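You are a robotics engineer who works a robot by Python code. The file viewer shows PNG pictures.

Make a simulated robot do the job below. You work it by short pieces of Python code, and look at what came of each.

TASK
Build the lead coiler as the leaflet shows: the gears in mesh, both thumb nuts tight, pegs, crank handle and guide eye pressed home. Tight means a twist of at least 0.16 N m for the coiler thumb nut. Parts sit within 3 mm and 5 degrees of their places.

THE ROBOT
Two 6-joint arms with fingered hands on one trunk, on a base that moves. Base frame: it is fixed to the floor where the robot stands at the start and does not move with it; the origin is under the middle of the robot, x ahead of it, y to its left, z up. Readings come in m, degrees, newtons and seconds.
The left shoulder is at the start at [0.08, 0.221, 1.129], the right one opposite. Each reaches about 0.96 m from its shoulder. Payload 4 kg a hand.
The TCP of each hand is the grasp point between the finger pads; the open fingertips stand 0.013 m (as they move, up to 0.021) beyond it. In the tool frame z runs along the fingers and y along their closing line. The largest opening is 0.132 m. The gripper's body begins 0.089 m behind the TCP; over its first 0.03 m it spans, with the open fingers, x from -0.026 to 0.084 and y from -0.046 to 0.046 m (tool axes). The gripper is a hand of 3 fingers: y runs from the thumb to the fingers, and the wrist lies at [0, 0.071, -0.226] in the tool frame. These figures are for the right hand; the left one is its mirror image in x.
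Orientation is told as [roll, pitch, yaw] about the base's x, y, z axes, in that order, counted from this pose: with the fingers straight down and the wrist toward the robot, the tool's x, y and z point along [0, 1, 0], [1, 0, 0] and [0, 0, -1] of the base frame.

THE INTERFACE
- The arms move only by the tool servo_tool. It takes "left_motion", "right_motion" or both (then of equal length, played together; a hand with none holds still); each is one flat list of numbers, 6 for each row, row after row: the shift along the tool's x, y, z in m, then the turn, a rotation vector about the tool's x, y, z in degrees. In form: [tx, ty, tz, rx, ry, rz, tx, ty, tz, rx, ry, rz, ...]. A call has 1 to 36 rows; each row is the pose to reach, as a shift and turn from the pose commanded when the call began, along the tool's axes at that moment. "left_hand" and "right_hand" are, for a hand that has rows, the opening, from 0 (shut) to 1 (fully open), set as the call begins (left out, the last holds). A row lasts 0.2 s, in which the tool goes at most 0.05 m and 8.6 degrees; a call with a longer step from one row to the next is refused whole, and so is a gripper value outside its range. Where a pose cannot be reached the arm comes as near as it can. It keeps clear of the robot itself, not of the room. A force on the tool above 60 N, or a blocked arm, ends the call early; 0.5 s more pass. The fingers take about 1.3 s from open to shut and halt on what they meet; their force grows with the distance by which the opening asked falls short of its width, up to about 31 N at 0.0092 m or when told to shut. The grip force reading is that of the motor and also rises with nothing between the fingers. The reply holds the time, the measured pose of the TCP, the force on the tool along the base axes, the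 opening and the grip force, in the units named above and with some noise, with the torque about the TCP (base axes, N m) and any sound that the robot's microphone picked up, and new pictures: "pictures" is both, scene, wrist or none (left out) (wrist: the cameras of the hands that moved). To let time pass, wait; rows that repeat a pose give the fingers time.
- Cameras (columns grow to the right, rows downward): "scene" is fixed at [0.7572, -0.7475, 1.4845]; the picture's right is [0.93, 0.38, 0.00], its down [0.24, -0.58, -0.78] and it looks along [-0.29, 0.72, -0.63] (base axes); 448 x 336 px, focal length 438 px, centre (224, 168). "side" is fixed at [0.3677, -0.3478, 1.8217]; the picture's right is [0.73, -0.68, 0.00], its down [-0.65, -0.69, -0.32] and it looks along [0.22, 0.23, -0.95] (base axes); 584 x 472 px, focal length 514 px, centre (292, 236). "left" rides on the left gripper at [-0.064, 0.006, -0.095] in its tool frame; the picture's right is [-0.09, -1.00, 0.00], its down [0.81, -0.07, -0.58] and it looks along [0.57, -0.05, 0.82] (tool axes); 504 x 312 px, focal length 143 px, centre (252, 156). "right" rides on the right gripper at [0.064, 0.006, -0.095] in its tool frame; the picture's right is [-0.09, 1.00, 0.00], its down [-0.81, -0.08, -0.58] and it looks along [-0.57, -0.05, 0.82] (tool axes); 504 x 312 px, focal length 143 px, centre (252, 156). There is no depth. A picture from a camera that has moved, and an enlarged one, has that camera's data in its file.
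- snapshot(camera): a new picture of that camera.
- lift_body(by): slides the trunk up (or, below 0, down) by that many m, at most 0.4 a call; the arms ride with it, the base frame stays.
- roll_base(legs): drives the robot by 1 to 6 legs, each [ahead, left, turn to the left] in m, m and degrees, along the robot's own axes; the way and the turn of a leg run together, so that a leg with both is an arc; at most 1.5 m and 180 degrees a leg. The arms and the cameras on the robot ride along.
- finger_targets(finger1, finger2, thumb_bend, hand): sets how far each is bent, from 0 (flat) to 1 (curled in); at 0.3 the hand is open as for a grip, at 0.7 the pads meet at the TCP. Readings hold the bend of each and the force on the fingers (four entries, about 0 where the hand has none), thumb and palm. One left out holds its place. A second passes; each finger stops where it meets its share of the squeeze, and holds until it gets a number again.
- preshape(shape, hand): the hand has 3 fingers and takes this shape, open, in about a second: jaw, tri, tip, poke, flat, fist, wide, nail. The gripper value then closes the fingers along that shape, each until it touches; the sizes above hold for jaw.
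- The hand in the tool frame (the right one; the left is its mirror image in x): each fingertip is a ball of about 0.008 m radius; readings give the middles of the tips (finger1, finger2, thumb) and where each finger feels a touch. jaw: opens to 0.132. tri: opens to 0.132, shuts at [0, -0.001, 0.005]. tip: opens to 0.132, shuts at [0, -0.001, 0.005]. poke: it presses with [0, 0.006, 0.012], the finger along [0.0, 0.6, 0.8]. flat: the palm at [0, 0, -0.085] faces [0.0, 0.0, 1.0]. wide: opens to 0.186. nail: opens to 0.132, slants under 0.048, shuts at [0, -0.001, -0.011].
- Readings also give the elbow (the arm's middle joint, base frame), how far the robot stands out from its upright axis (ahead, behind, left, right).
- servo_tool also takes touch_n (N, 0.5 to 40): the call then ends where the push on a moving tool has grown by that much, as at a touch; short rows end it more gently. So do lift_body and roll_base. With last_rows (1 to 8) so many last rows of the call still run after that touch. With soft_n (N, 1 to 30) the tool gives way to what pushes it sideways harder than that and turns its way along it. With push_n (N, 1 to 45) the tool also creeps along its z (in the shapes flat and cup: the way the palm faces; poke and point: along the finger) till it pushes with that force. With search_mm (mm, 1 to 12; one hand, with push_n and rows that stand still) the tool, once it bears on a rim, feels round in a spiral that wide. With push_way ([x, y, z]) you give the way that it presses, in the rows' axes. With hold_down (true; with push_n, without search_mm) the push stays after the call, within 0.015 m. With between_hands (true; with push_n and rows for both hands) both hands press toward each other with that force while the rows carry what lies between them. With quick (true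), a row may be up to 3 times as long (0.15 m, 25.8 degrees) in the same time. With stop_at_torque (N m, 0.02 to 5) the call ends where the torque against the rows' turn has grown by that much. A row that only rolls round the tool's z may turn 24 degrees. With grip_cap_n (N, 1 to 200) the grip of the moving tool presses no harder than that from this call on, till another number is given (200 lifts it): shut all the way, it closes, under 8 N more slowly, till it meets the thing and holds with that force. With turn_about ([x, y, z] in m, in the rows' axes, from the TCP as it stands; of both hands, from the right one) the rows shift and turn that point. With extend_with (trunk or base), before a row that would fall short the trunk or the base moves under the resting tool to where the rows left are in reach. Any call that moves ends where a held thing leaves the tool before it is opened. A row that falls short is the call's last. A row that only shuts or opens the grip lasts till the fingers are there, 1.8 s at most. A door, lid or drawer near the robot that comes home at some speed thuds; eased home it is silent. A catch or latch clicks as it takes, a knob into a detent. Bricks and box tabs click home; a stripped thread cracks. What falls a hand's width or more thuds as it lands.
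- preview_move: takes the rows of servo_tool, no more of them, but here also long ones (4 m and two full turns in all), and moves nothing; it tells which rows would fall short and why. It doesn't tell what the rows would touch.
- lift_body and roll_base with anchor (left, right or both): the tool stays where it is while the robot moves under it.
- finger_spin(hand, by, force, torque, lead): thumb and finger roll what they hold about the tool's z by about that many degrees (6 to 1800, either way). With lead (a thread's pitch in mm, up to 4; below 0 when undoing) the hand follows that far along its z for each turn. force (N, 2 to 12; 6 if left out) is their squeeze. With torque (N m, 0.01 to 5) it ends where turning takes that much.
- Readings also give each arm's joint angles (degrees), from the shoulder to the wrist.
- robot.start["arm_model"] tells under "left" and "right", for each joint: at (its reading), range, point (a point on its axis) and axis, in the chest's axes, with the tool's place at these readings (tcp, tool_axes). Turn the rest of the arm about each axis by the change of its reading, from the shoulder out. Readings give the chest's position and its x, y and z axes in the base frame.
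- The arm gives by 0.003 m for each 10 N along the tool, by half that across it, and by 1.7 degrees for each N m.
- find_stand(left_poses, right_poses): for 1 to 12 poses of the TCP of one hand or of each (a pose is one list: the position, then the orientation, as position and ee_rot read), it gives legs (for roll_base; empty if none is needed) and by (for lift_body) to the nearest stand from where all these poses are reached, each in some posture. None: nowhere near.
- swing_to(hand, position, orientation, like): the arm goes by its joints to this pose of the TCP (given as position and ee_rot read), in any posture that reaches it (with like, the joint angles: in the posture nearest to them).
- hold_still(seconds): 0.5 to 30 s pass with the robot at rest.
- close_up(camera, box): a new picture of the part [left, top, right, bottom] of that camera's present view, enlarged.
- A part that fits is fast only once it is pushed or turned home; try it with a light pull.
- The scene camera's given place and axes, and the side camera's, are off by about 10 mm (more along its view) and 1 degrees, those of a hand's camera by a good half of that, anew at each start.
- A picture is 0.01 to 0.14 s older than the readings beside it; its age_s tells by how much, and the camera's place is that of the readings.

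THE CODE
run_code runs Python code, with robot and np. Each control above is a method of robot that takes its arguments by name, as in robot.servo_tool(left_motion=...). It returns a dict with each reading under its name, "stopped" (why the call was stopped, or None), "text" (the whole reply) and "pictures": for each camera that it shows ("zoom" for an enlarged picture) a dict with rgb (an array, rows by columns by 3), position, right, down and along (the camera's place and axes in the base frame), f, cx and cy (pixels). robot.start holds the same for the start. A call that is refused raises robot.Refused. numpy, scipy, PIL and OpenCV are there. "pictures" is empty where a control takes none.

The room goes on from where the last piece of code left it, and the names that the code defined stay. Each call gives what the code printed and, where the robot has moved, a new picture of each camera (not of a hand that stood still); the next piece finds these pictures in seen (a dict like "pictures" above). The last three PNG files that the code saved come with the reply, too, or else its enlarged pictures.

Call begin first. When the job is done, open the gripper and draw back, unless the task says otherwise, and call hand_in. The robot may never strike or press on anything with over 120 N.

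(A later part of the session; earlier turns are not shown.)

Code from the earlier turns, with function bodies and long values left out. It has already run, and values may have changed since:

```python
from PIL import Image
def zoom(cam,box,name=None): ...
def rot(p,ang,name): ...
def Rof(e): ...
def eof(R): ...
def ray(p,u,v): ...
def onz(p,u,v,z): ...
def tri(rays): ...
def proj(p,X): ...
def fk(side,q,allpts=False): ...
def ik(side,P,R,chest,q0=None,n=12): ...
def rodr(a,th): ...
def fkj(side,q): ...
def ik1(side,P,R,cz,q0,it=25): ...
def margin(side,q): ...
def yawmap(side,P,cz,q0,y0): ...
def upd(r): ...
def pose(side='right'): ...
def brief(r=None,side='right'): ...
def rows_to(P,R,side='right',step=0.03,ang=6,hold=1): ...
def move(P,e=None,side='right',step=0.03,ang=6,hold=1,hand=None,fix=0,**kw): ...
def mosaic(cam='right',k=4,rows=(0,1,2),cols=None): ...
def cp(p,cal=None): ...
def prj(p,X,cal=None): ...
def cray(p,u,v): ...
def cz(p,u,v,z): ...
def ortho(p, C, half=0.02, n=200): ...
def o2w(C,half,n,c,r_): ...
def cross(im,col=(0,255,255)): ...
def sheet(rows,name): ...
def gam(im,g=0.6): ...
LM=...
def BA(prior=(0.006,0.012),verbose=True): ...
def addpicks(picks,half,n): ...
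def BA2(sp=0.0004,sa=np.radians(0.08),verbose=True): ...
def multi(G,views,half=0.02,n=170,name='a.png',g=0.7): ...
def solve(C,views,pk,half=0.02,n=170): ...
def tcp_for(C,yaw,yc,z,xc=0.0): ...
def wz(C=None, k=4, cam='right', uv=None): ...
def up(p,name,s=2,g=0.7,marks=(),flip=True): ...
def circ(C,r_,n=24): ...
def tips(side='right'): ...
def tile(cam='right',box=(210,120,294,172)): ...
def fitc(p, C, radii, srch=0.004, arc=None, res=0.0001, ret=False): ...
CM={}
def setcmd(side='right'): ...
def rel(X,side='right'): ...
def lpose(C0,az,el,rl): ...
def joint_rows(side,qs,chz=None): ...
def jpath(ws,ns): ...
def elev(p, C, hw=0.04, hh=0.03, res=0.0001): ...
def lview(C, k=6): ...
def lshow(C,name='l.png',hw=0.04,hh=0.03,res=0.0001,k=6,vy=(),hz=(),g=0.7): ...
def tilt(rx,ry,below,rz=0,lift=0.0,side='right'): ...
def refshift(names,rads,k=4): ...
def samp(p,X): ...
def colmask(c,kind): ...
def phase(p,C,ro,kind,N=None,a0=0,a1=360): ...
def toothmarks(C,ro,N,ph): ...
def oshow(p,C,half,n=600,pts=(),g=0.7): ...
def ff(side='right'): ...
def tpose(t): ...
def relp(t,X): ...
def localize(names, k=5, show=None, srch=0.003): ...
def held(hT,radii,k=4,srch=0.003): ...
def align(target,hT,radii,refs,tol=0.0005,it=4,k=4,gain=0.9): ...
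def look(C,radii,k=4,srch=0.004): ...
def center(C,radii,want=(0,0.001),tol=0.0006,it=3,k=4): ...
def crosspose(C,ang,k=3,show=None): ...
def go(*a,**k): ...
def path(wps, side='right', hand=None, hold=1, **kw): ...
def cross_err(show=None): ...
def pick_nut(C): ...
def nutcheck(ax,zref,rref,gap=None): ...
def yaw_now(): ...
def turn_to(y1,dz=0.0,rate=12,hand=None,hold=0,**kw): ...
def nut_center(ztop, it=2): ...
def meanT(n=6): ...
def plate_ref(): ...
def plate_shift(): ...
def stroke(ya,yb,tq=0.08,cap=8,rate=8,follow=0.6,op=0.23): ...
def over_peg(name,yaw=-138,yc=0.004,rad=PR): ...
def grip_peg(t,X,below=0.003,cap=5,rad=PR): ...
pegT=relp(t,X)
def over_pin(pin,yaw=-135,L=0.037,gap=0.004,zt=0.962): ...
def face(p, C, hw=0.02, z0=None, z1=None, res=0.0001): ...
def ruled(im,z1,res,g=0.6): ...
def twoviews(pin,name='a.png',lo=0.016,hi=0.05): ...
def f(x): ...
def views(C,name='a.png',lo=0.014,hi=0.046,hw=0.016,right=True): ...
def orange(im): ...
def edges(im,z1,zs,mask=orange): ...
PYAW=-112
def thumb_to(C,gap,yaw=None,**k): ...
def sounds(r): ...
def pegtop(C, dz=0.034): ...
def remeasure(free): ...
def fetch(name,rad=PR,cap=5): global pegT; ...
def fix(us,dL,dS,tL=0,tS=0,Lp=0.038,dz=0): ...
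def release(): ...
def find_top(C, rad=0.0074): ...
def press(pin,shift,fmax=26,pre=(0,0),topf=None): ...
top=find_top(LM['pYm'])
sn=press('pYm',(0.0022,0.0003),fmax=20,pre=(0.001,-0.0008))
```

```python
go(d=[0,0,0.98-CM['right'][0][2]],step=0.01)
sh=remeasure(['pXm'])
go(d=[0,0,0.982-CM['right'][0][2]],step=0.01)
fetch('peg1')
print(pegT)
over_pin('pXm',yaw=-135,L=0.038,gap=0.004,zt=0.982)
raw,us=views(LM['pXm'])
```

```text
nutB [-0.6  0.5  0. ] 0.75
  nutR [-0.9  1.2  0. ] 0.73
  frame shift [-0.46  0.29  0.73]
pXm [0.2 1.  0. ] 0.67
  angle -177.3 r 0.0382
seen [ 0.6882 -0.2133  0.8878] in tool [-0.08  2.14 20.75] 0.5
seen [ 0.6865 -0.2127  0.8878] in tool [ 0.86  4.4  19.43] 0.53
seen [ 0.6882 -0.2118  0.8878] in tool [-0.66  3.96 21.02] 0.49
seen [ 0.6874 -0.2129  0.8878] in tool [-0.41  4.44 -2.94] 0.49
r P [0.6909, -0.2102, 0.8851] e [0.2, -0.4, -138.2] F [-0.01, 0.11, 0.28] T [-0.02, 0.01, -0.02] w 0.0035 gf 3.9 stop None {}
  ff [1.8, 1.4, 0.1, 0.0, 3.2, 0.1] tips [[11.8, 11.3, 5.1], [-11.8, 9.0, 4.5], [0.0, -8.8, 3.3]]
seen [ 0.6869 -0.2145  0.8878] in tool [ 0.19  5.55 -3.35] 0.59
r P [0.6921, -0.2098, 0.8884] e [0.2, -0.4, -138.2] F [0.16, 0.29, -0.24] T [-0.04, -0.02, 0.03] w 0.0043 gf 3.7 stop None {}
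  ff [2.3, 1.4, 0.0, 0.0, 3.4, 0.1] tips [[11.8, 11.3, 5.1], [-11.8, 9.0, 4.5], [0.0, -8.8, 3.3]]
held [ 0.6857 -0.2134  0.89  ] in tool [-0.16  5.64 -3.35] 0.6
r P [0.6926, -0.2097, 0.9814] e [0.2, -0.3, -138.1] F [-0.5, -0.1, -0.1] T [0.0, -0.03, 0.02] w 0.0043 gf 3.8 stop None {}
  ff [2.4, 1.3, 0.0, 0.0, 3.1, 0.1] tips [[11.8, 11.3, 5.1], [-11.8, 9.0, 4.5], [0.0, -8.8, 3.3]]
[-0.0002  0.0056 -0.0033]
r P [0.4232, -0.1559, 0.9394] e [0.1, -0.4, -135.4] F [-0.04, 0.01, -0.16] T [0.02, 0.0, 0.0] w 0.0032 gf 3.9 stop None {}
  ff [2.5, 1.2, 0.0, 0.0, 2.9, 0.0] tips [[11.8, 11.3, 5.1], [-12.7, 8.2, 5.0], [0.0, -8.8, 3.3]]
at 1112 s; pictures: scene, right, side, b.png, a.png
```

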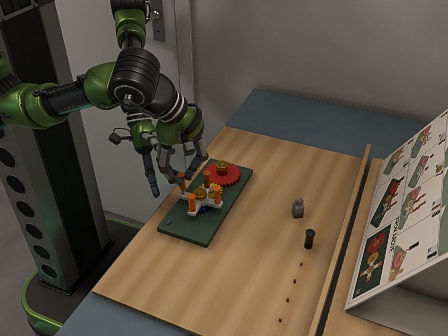

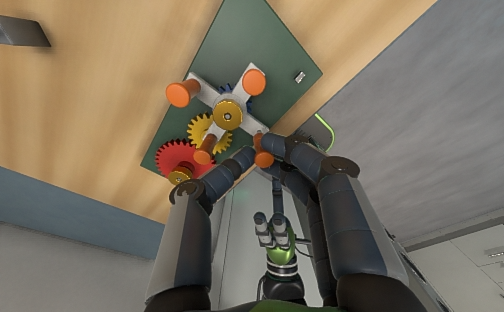

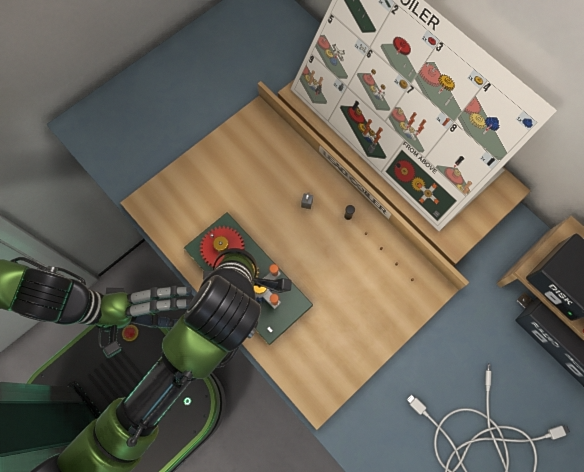

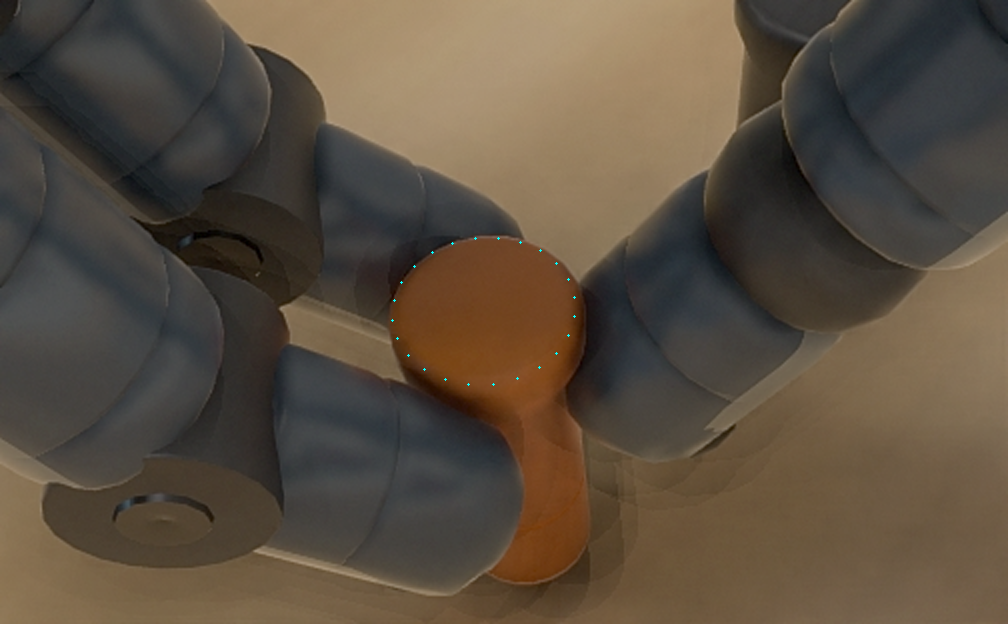

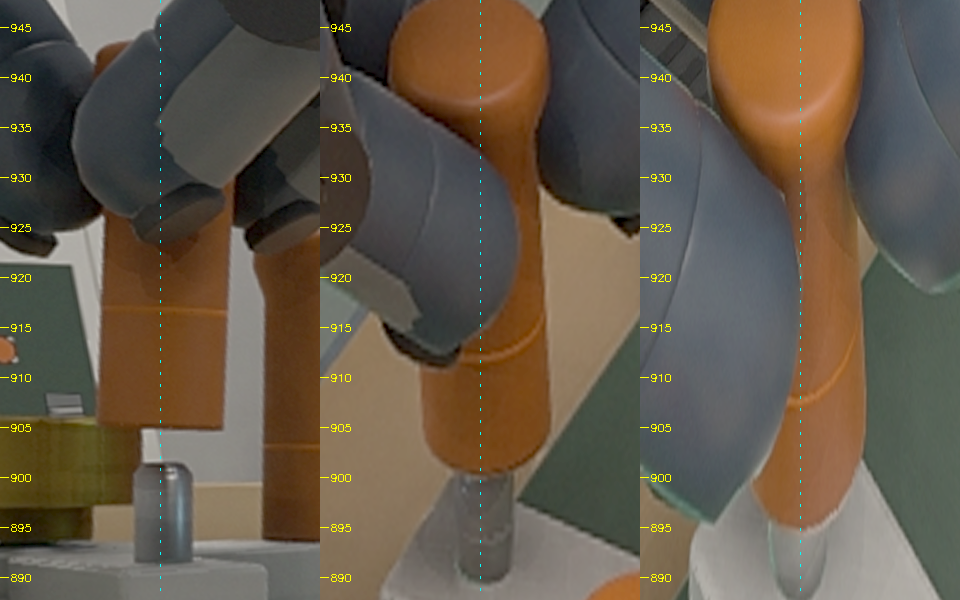

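```python
fix(us,-0.35,0.15,1.6,-1.8,dz=-0.001)
raw,us=views(LM['pXm'])
```

```text
offset [-0.0567  0.4028] tilt [-1.4218 -1.1408]
at 1113 s; pictures: scene, side, a.png
```

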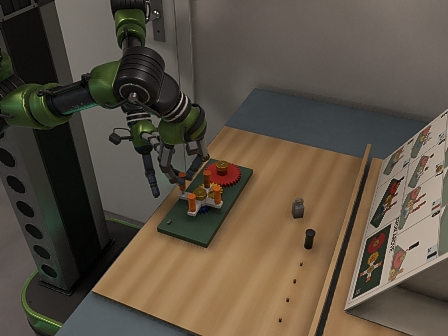

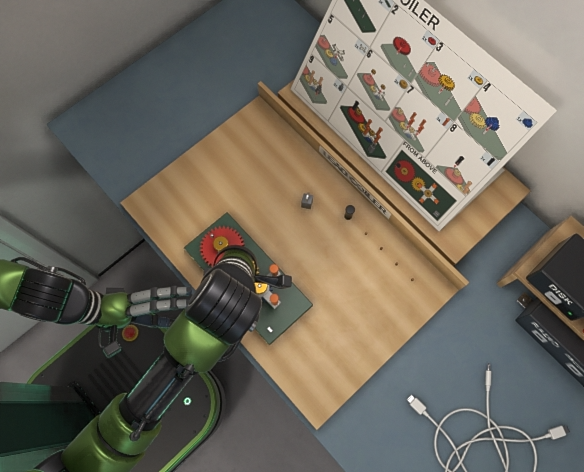

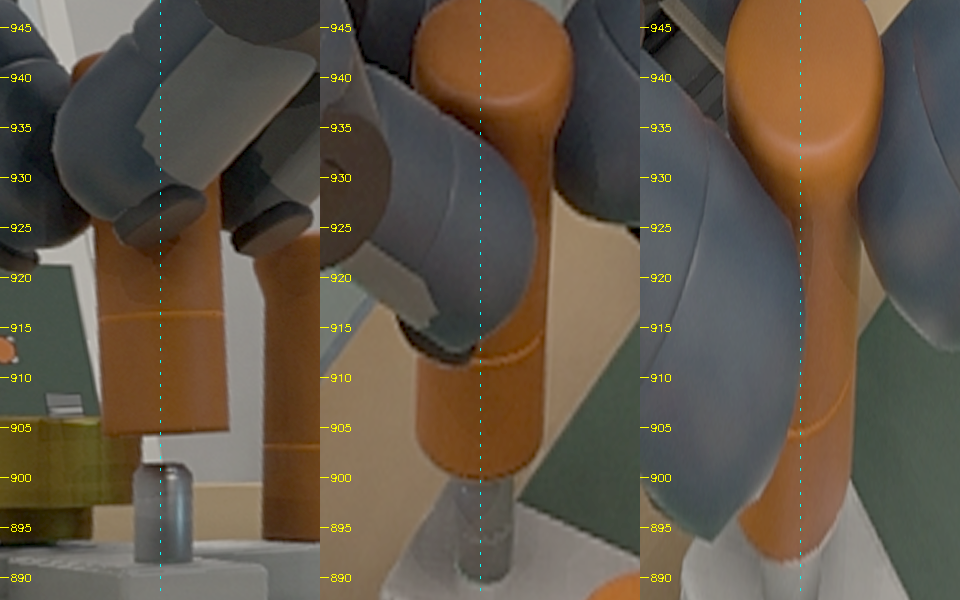

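```python
fix(us,0.15,-0.3,-0.8,0.7)
raw,us=views(LM['pXm'],'b.png')
r=go(d=[0,0,-0.011],step=0.0006,touch_n=2.5);brief()
raw,us=views(LM['pXm'])
```

```text
offset [-0.3313 -0.0244] tilt [0.4092 0.6961]
STOP: stopped in row 16 (right hand): the force on the tool changed by as much as was asked; the commanded pose now lies on the row's line, as far along as the tool got
r P [0.4248, -0.1551, 0.9322] e [-0.3, -1.4, -134.8] F [-1.4, 0.5, 1.6] T [0.02, 0.03, 0.02] w 0.0028 gf 4.4 stop stopped in row 16 (right hand): the force on the tool changed by as much as was asked; the commanded pose now lies on the row's line, as far along as the tool got {}
at 1118 s; pictures: scene, right, side, b.png, a.png
```

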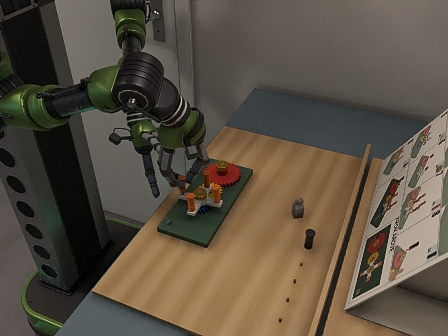

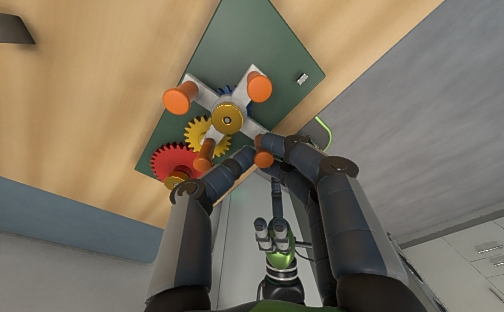

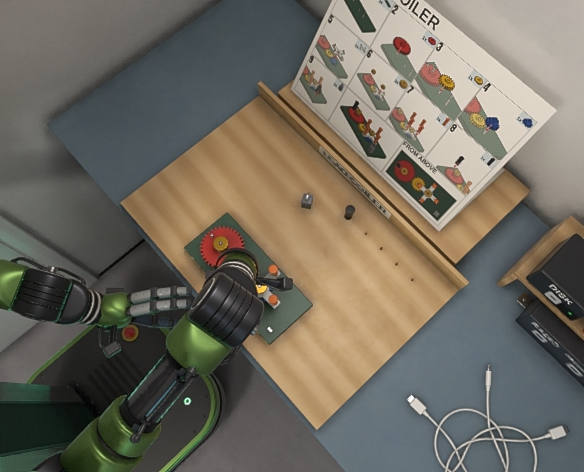

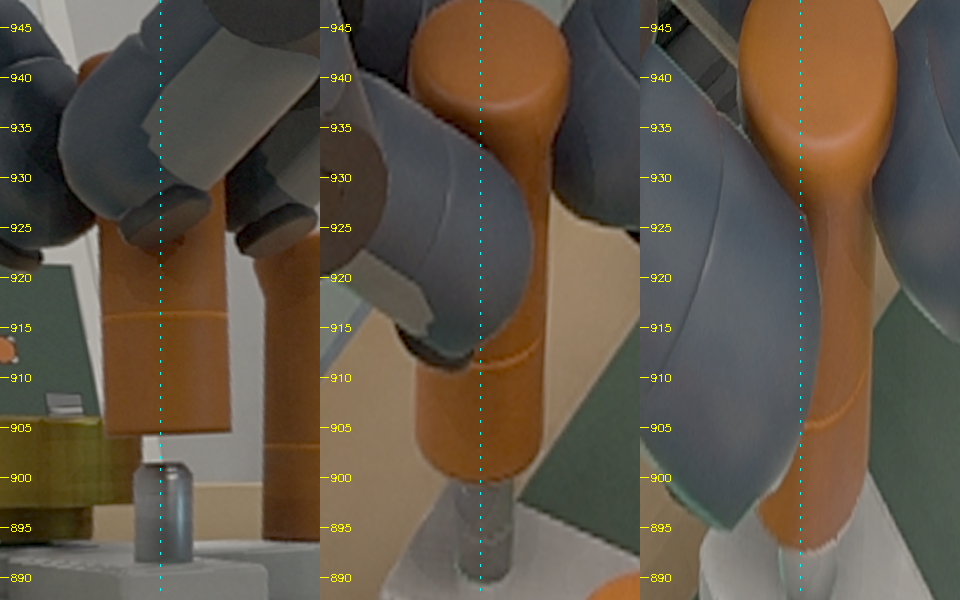

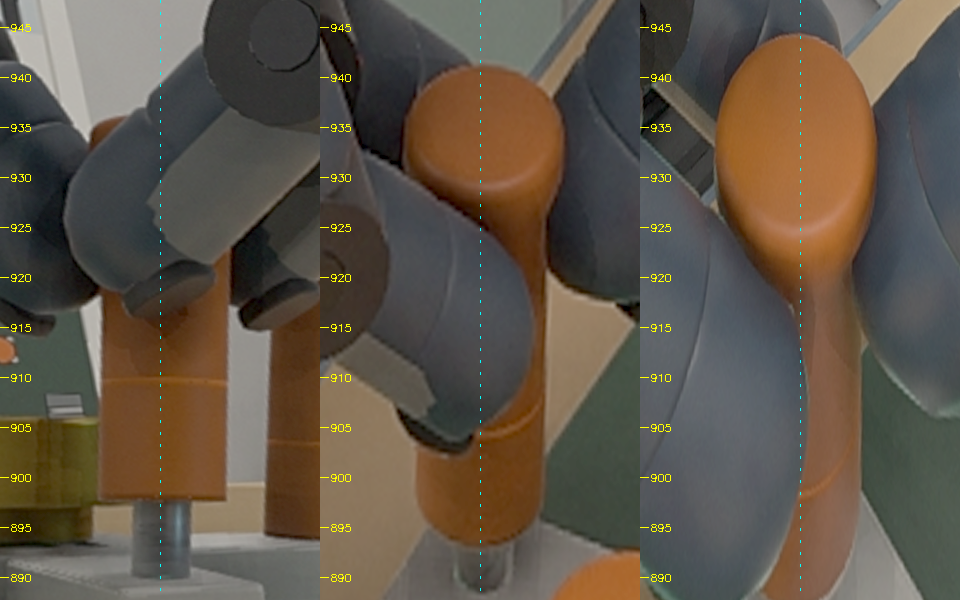

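```python
for i in range(2):
    r=go(d=[0,0,-0.0012],step=0.0006,hold=2);print(r['right_mean force'],sounds(r))
release()
raw,us=views(LM['pXm'],'b.png');print(pegtop(LM['pXm']))
top=find_top(LM['pXm'])
thumb_to(top,0.015,step=0.015,hold=1);thumb_to(top,0.003,step=0.004,hold=3);brief()
raw,us=views(LM['pXm'],hi=0.056)
```

```text
[-0.33, -0.55, 2.34] []
[0.08, -0.33, 3.38] []
r P [0.4242, -0.1556, 0.9305] e [-0.3, -1.4, -134.8] F [-0.1, -0.8, 2.4] T [0.0, -0.01, -0.02] w 0.0025 gf 5.0 stop None {}
r P [0.4246, -0.1558, 0.9305] e [-0.3, -1.4, -134.8] F [0.08, -0.26, 0.81] T [-0.01, 0.0, 0.02] w 0.0283 gf 0.0 stop None {}
925.7
  nutB [-0.4 -0.6  0. ] 0.76
  nutR [-1.  -0.3  0. ] 0.69
  frame shift [-0.66 -0.57  0.2 ]
top [ 0.4251 -0.1642  0.9255] from pin [ 5.  -5.  23.8] 0.24
OFF by [2.0843 0.1798 3.1   ]
r P [0.4066, -0.2166, 0.9466] e [-0.1, 0.7, -112.4] F [0.19, -0.53, 4.99] T [0.32, -0.1, -0.02] w 0.096 gf 0.0 stop None {}
at 1129 s; pictures: scene, right, side, b.png, a.png
```

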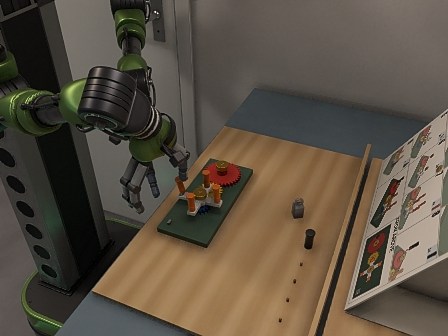

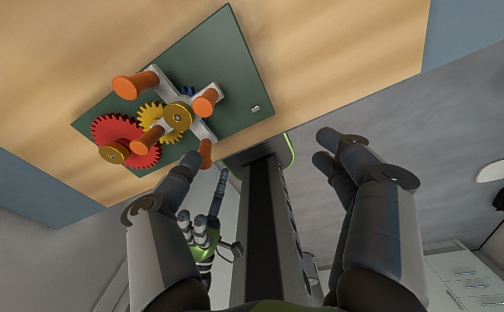

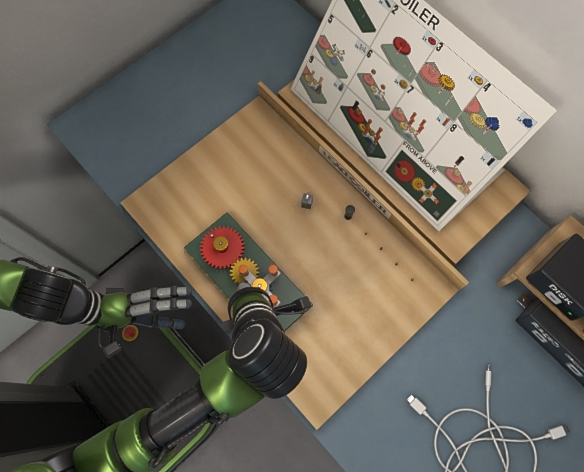

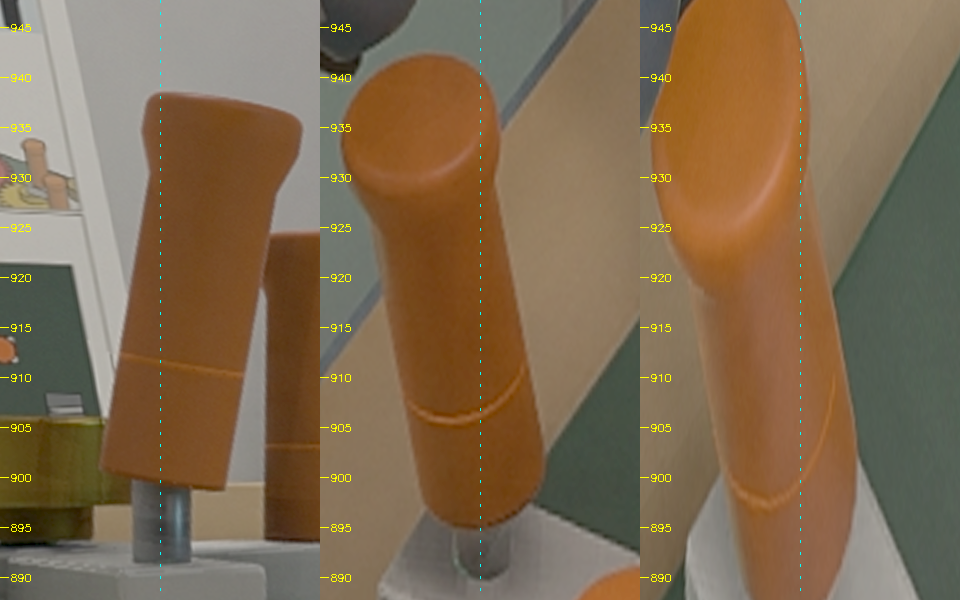

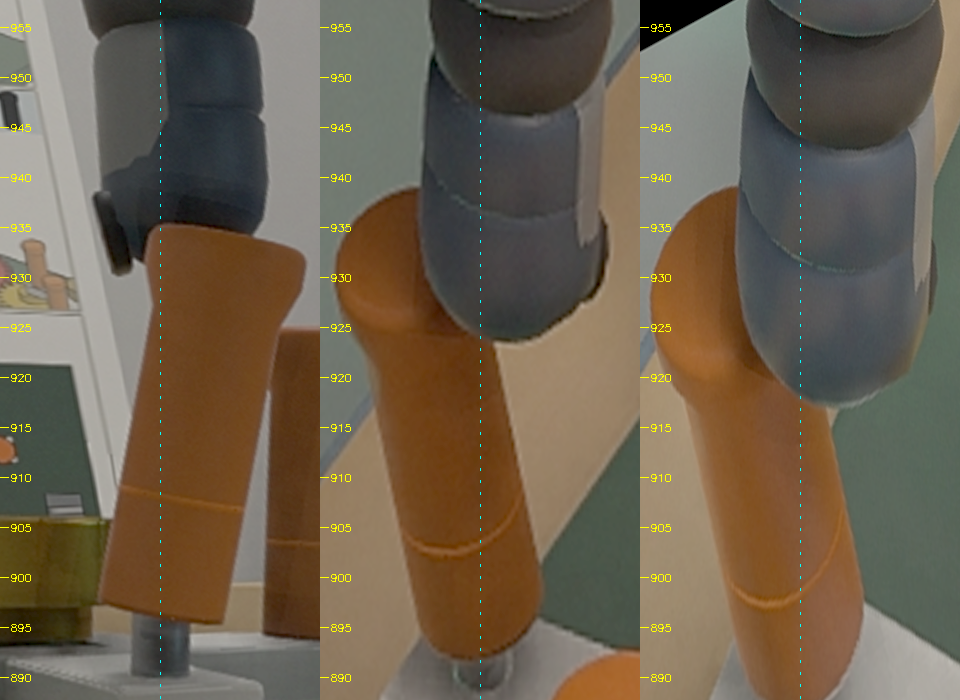

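```python
r=go(d=[0,0,0.016],step=0.002,hold=3);brief()
raw,us=views(LM['pXm'],hi=0.056);print(us)
```

```text
r P [0.404, -0.2152, 0.9599] e [-0.2, 0.2, -112.5] F [0.09, 0.13, 0.04] T [-0.01, 0.0, -0.02] w 0.096 gf 0.0 stop None {}
[array([-0.3847, -0.923 ]), array([0.8691, 0.4947]), array([0.8801, 0.4748])]
at 1132 s; pictures: scene, right, side, a.png
```

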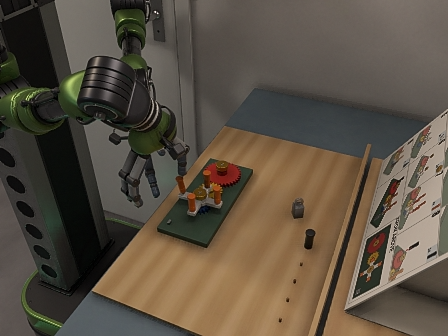

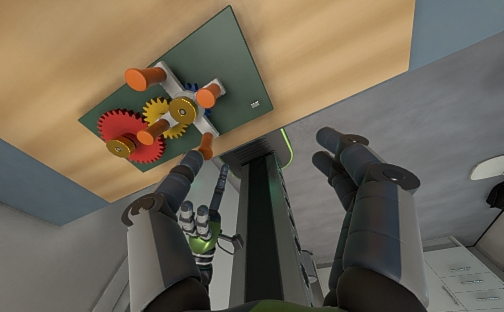

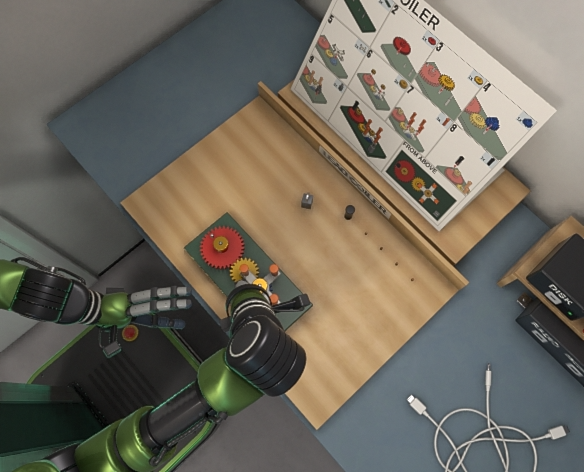

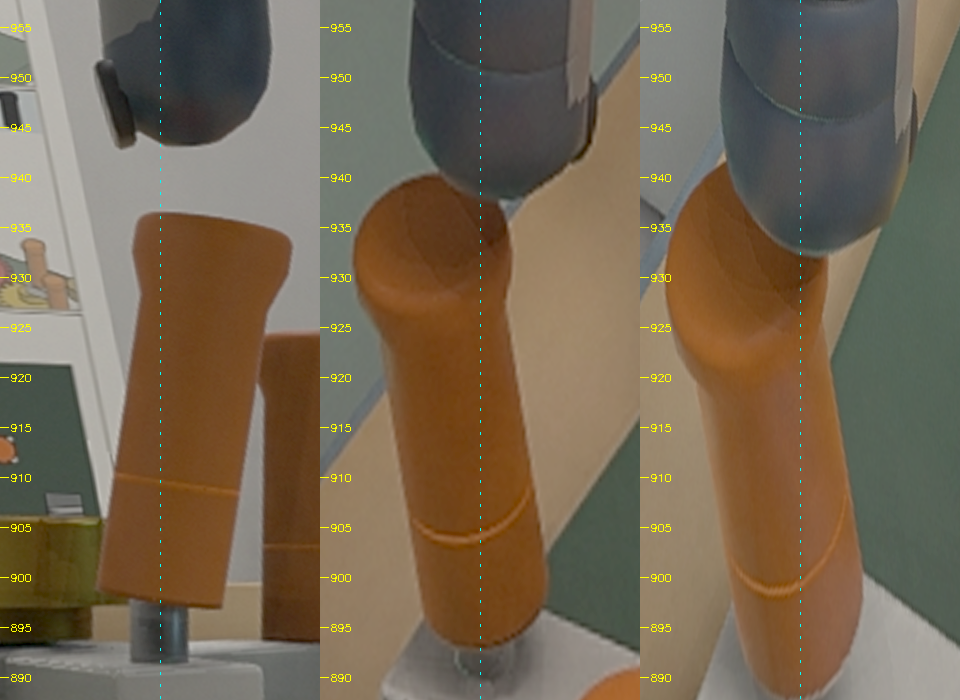

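```python
go(d=[-0.0078,0.0003,-0.003],step=0.004,hold=3);brief()
raw,us=views(LM['pXm'],hi=0.056)
```

```text
r P [0.3965, -0.2162, 0.9565] e [-0.2, 0.2, -112.5] F [0.09, -0.22, -0.17] T [-0.02, 0.03, 0.0] w 0.096 gf 0.0 stop None {}
at 1133 s; pictures: scene, right, side, a.png
```

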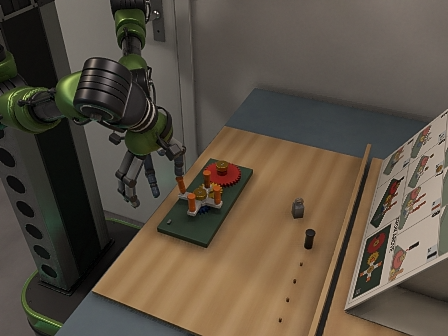

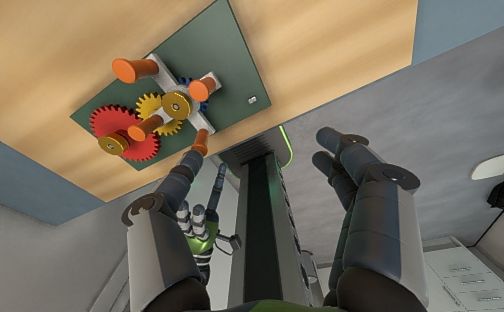

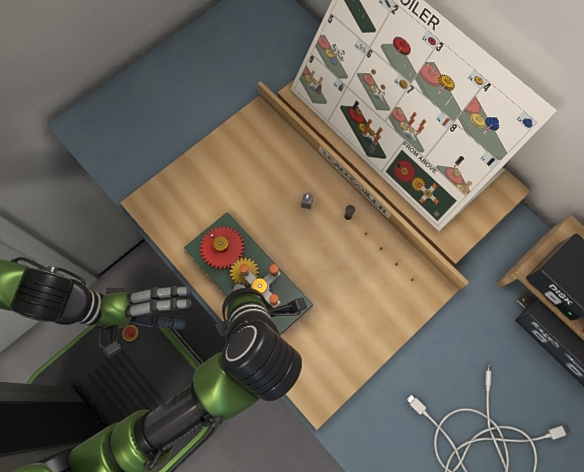

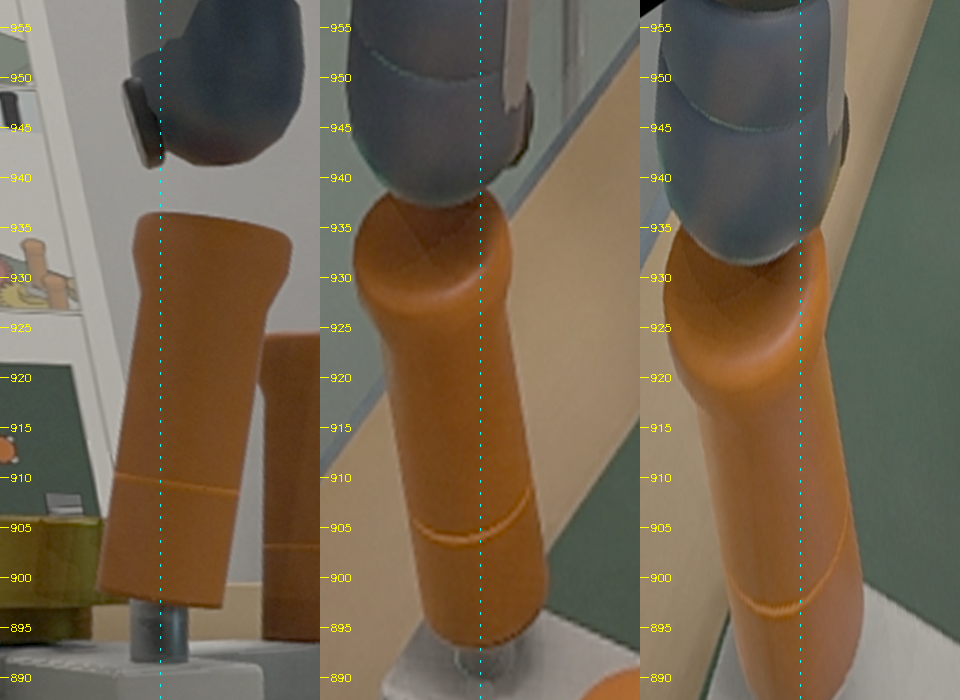

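```python
r=go(d=[0,0,-0.01],step=0.0005,touch_n=2);brief()
r=go(d=[0.0015,0.0038,-0.001],step=0.0008,hold=3);print(r['right_mean force'])
raw,us=views(LM['pXm'],hi=0.056)
```

```text
STOP: stopped in row 18 (right hand): the force on the tool changed by as much as was asked; the commanded pose now lies on the row's line, as far along as the tool got
r P [0.396, -0.2155, 0.9497] e [-0.2, 0.4, -112.4] F [0.0, 1.5, 0.7] T [0.04, 0.01, -0.01] w 0.0962 gf 0.1 stop stopped in row 18 (right hand): the force on the tool changed by as much as was asked; the commanded pose now lies on the row's line, as far along as the tool got {}
[0.33, -0.26, 1.54]
at 1139 s; pictures: scene, right, side, a.png
```

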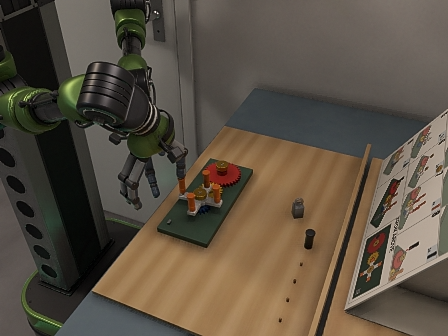

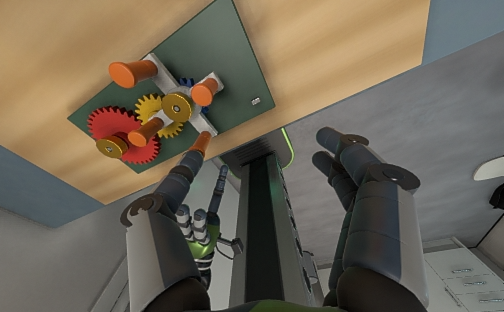

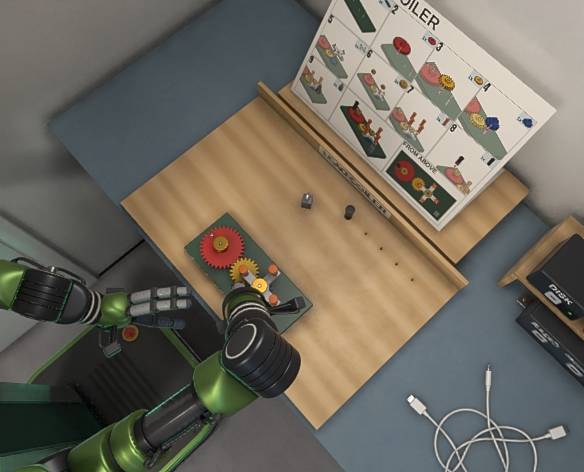

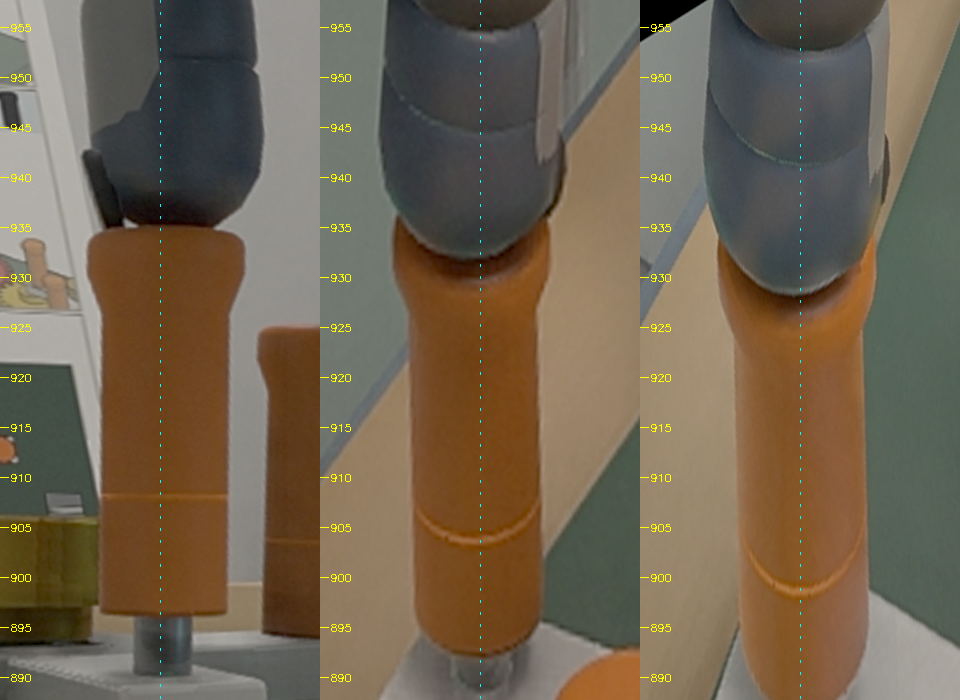

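```python
def steps(n=14,fmax=20,topf=None,first=(0,0),dz=0.0015):
    for i in range(n):
        s=first if i<2 else (0,0)
        r=go(d=[s[0],s[1],-dz],step=0.0005,hold=2);F=r['right_mean force'];print('F',F,'top',topf() if topf else '',sounds(r))
        if sounds(r): return True
        if F[2]>fmax: return False
    return False
sn=steps(10,18,lambda:pegtop(LM['pXm']),first=(-0.0005,0))
raw,us=views(LM['pXm'],hi=0.056);print(sn)
```

```text
F [0.2, 0.15, 3.16] top 934.2 []
F [0.43, 0.38, 5.31] top 933.6 []
F [0.46, 1.36, 6.52] top 932.9 []
OFF by [1.9 1.  3.4]
F [0.58, 0.66, 8.98] top 932.7 []
OFF by [1.5 0.9 4.8]
F [0.44, 0.88, 9.45] top 932.5 []
OFF by [1.2 0.  5.3]
F [1.09, 1.04, 11.21] top 931.6 []
OFF by [1.7 1.3 3.2]
['heard: snap']
F [0.78, 0.87, 8.14] top 928.2 ['heard: snap']
True
at 1148 s; pictures: scene, right, side, a.png
```

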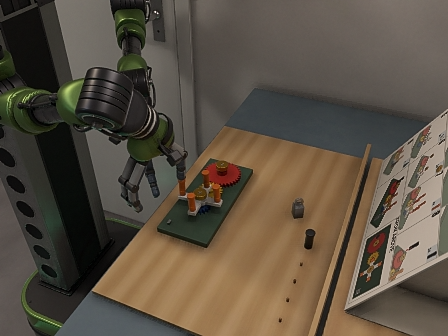

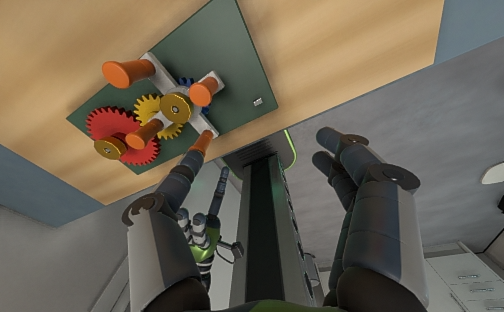

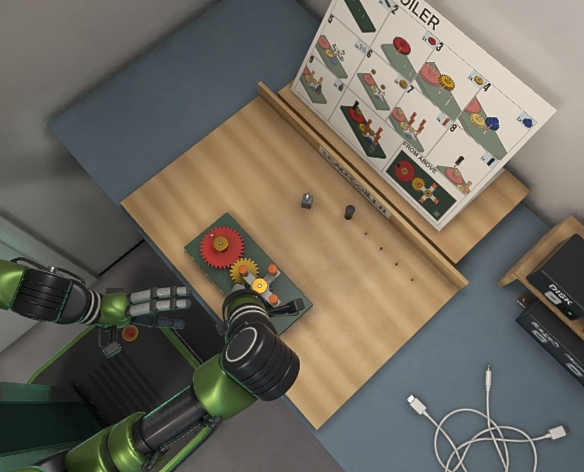

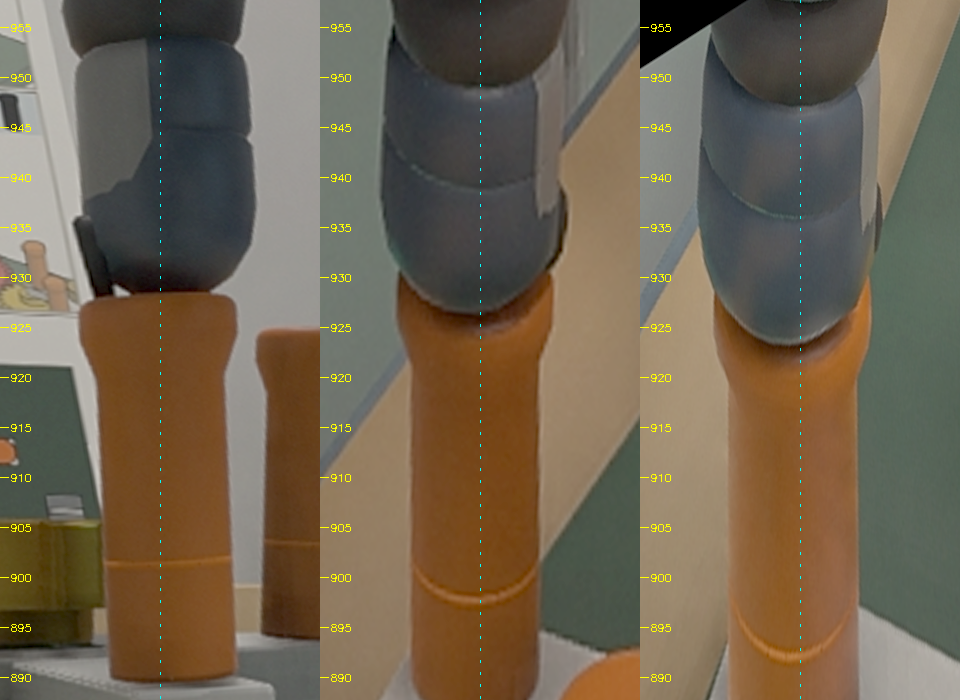

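```python
r=go(d=[0,0,0.016],step=0.003,hold=1);setcmd();CM['right']=(CM['right'][0],Rof([0,0,PYAW]))
go(d=[0,0,0.98-CM['right'][0][2]],step=0.008)
print([pegtop(LM[n]) for n in ['pXm','pYm','pY']])
go([0.465,-0.04,0.98],[0,0,-133],hand=0.85,hold=4,step=0.02)
go([0.465,-0.04,0.965],hold=4,step=0.01)
im=lshow([0.46,-0.16,0.905],hw=0.06,hh=0.035,k=4)
sh=localize(['nutR'])
C=np.array([0.461,-0.018,0.8857])
t=wz(C,5);X,s=fitc(t,C+sh,[0.0019],srch=0.005,ret=True);print(X-sh,s)
Image.fromarray(oshow(t,X,0.02,600,pts=[circ(X,0.0019)])).save('a.png')
lshow(C,'b.png',hw=0.04,hh=0.02,vy=[X[1]-sh[1]],hz=[0.8857]);
```

```text
[np.float64(929.5), np.float64(929.3), np.float64(929.7)]
OFF by [ 2.9 -0.9 -0.4]
  nutR [-0.3 -1.2  0. ] 0.76
  frame shift [-0.34 -1.09 -0.17]
[ 0.4606 -0.018   0.8857] 0.6222838964218358
at 1155 s; pictures: scene, right, side, l.png, a.png, b.png
```

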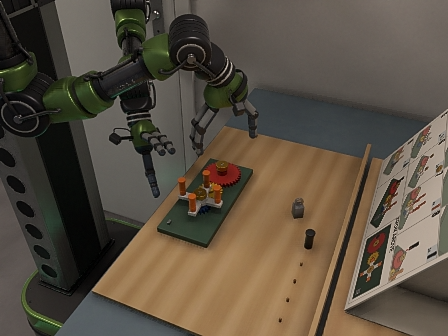

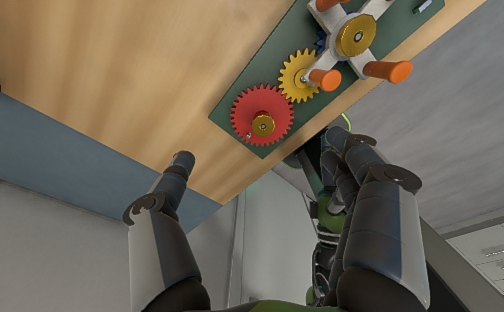

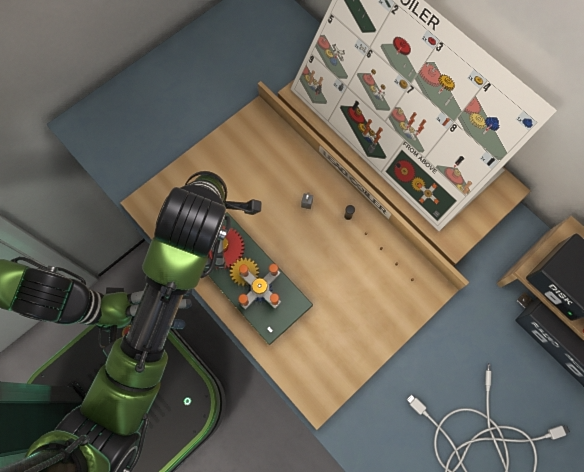

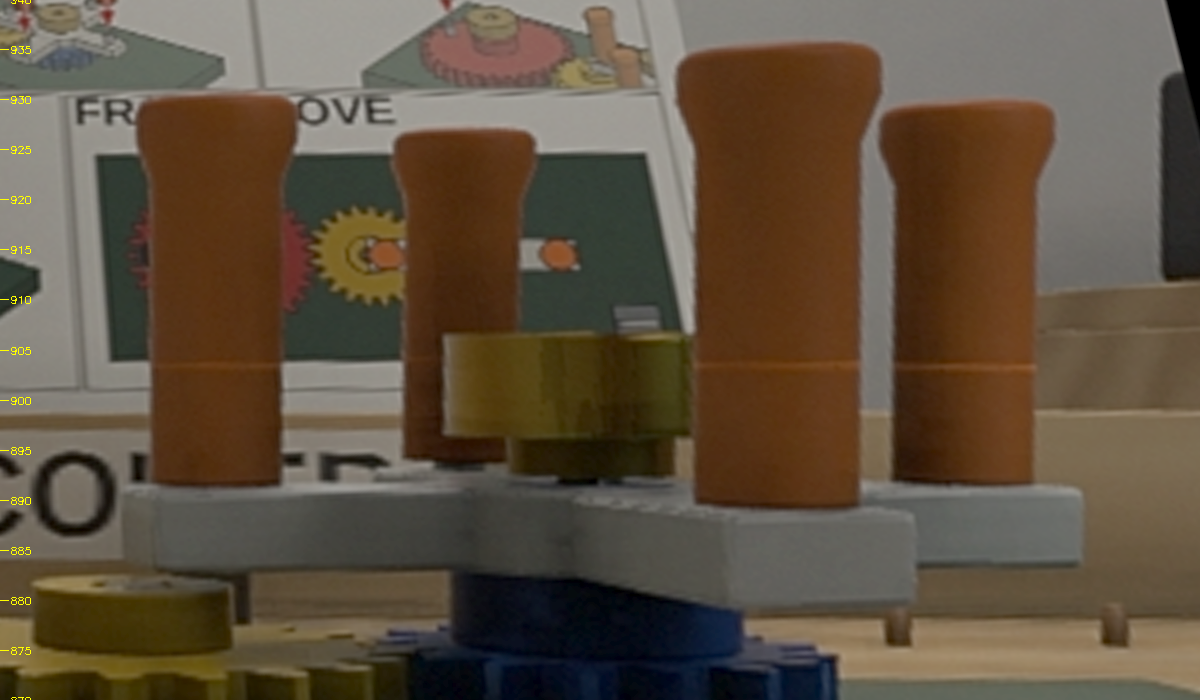

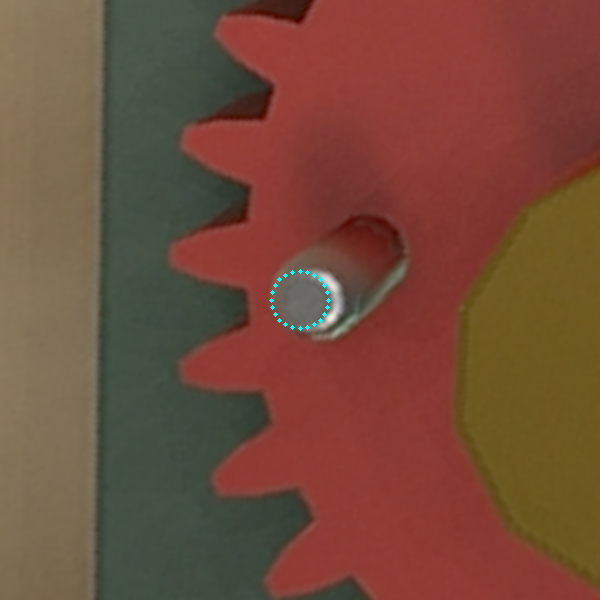

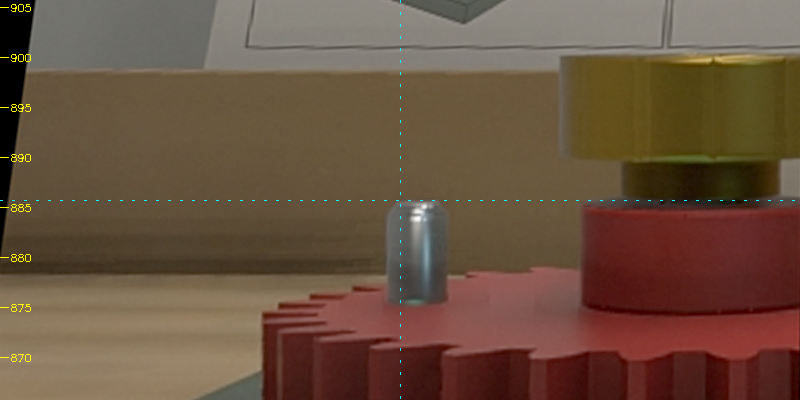

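```python
LM['cpin']=np.array([0.4606,-0.0185,0.8857])
go(d=[0,0,0.982-CM['right'][0][2]],step=0.01)
HR=[0.0085]
C=LM['handle']
go(tcp_for(C,-138,0.004,0.982),[0,0,-138],step=0.03,hand=0.26)
go(tcp_for(C,-138,0.004,0.93),step=0.01,hold=3)
t=wz(C,5)
for r_ in [0.0075,0.008,0.0085,0.009,0.0095]:
    print(r_,fitc(t,C,[r_],ret=True))
X=fitc(t,C,HR)
up(t,'b.png',marks=[circ(X,HR[0])])
s=wz(C-[0,0,0.02],6,'scene');im,u=face(s,C,0.02,0.84,0.905,0.0001);sheet([[ruled(gam(im),0.905,0.0001)]],'a.png')
for yaw in [-90,-100,-110]:
    print(yaw,ik1.__doc__,)
```

```text
OFF by [3.4 0.8 0.1]
OFF by [ 1.8043 -2.4958  0.2   ]
0.0075 (array([ 0.6865, -0.1651,  0.8898]), np.float64(0.3483046877864122))
0.008 (array([ 0.6873, -0.1629,  0.8898]), np.float64(0.41364454777087967))
0.0085 (array([ 0.6879, -0.1632,  0.8898]), np.float64(0.5268907023379664))
0.009 (array([ 0.6879, -0.1637,  0.8898]), np.float64(0.5965266905061163))
0.0095 (array([ 0.6884, -0.1643,  0.8898]), np.float64(0.7254889734771558))
-90 None
-100 None
-110 None
at 1160 s; pictures: scene, right, side, b.png, a.png
```

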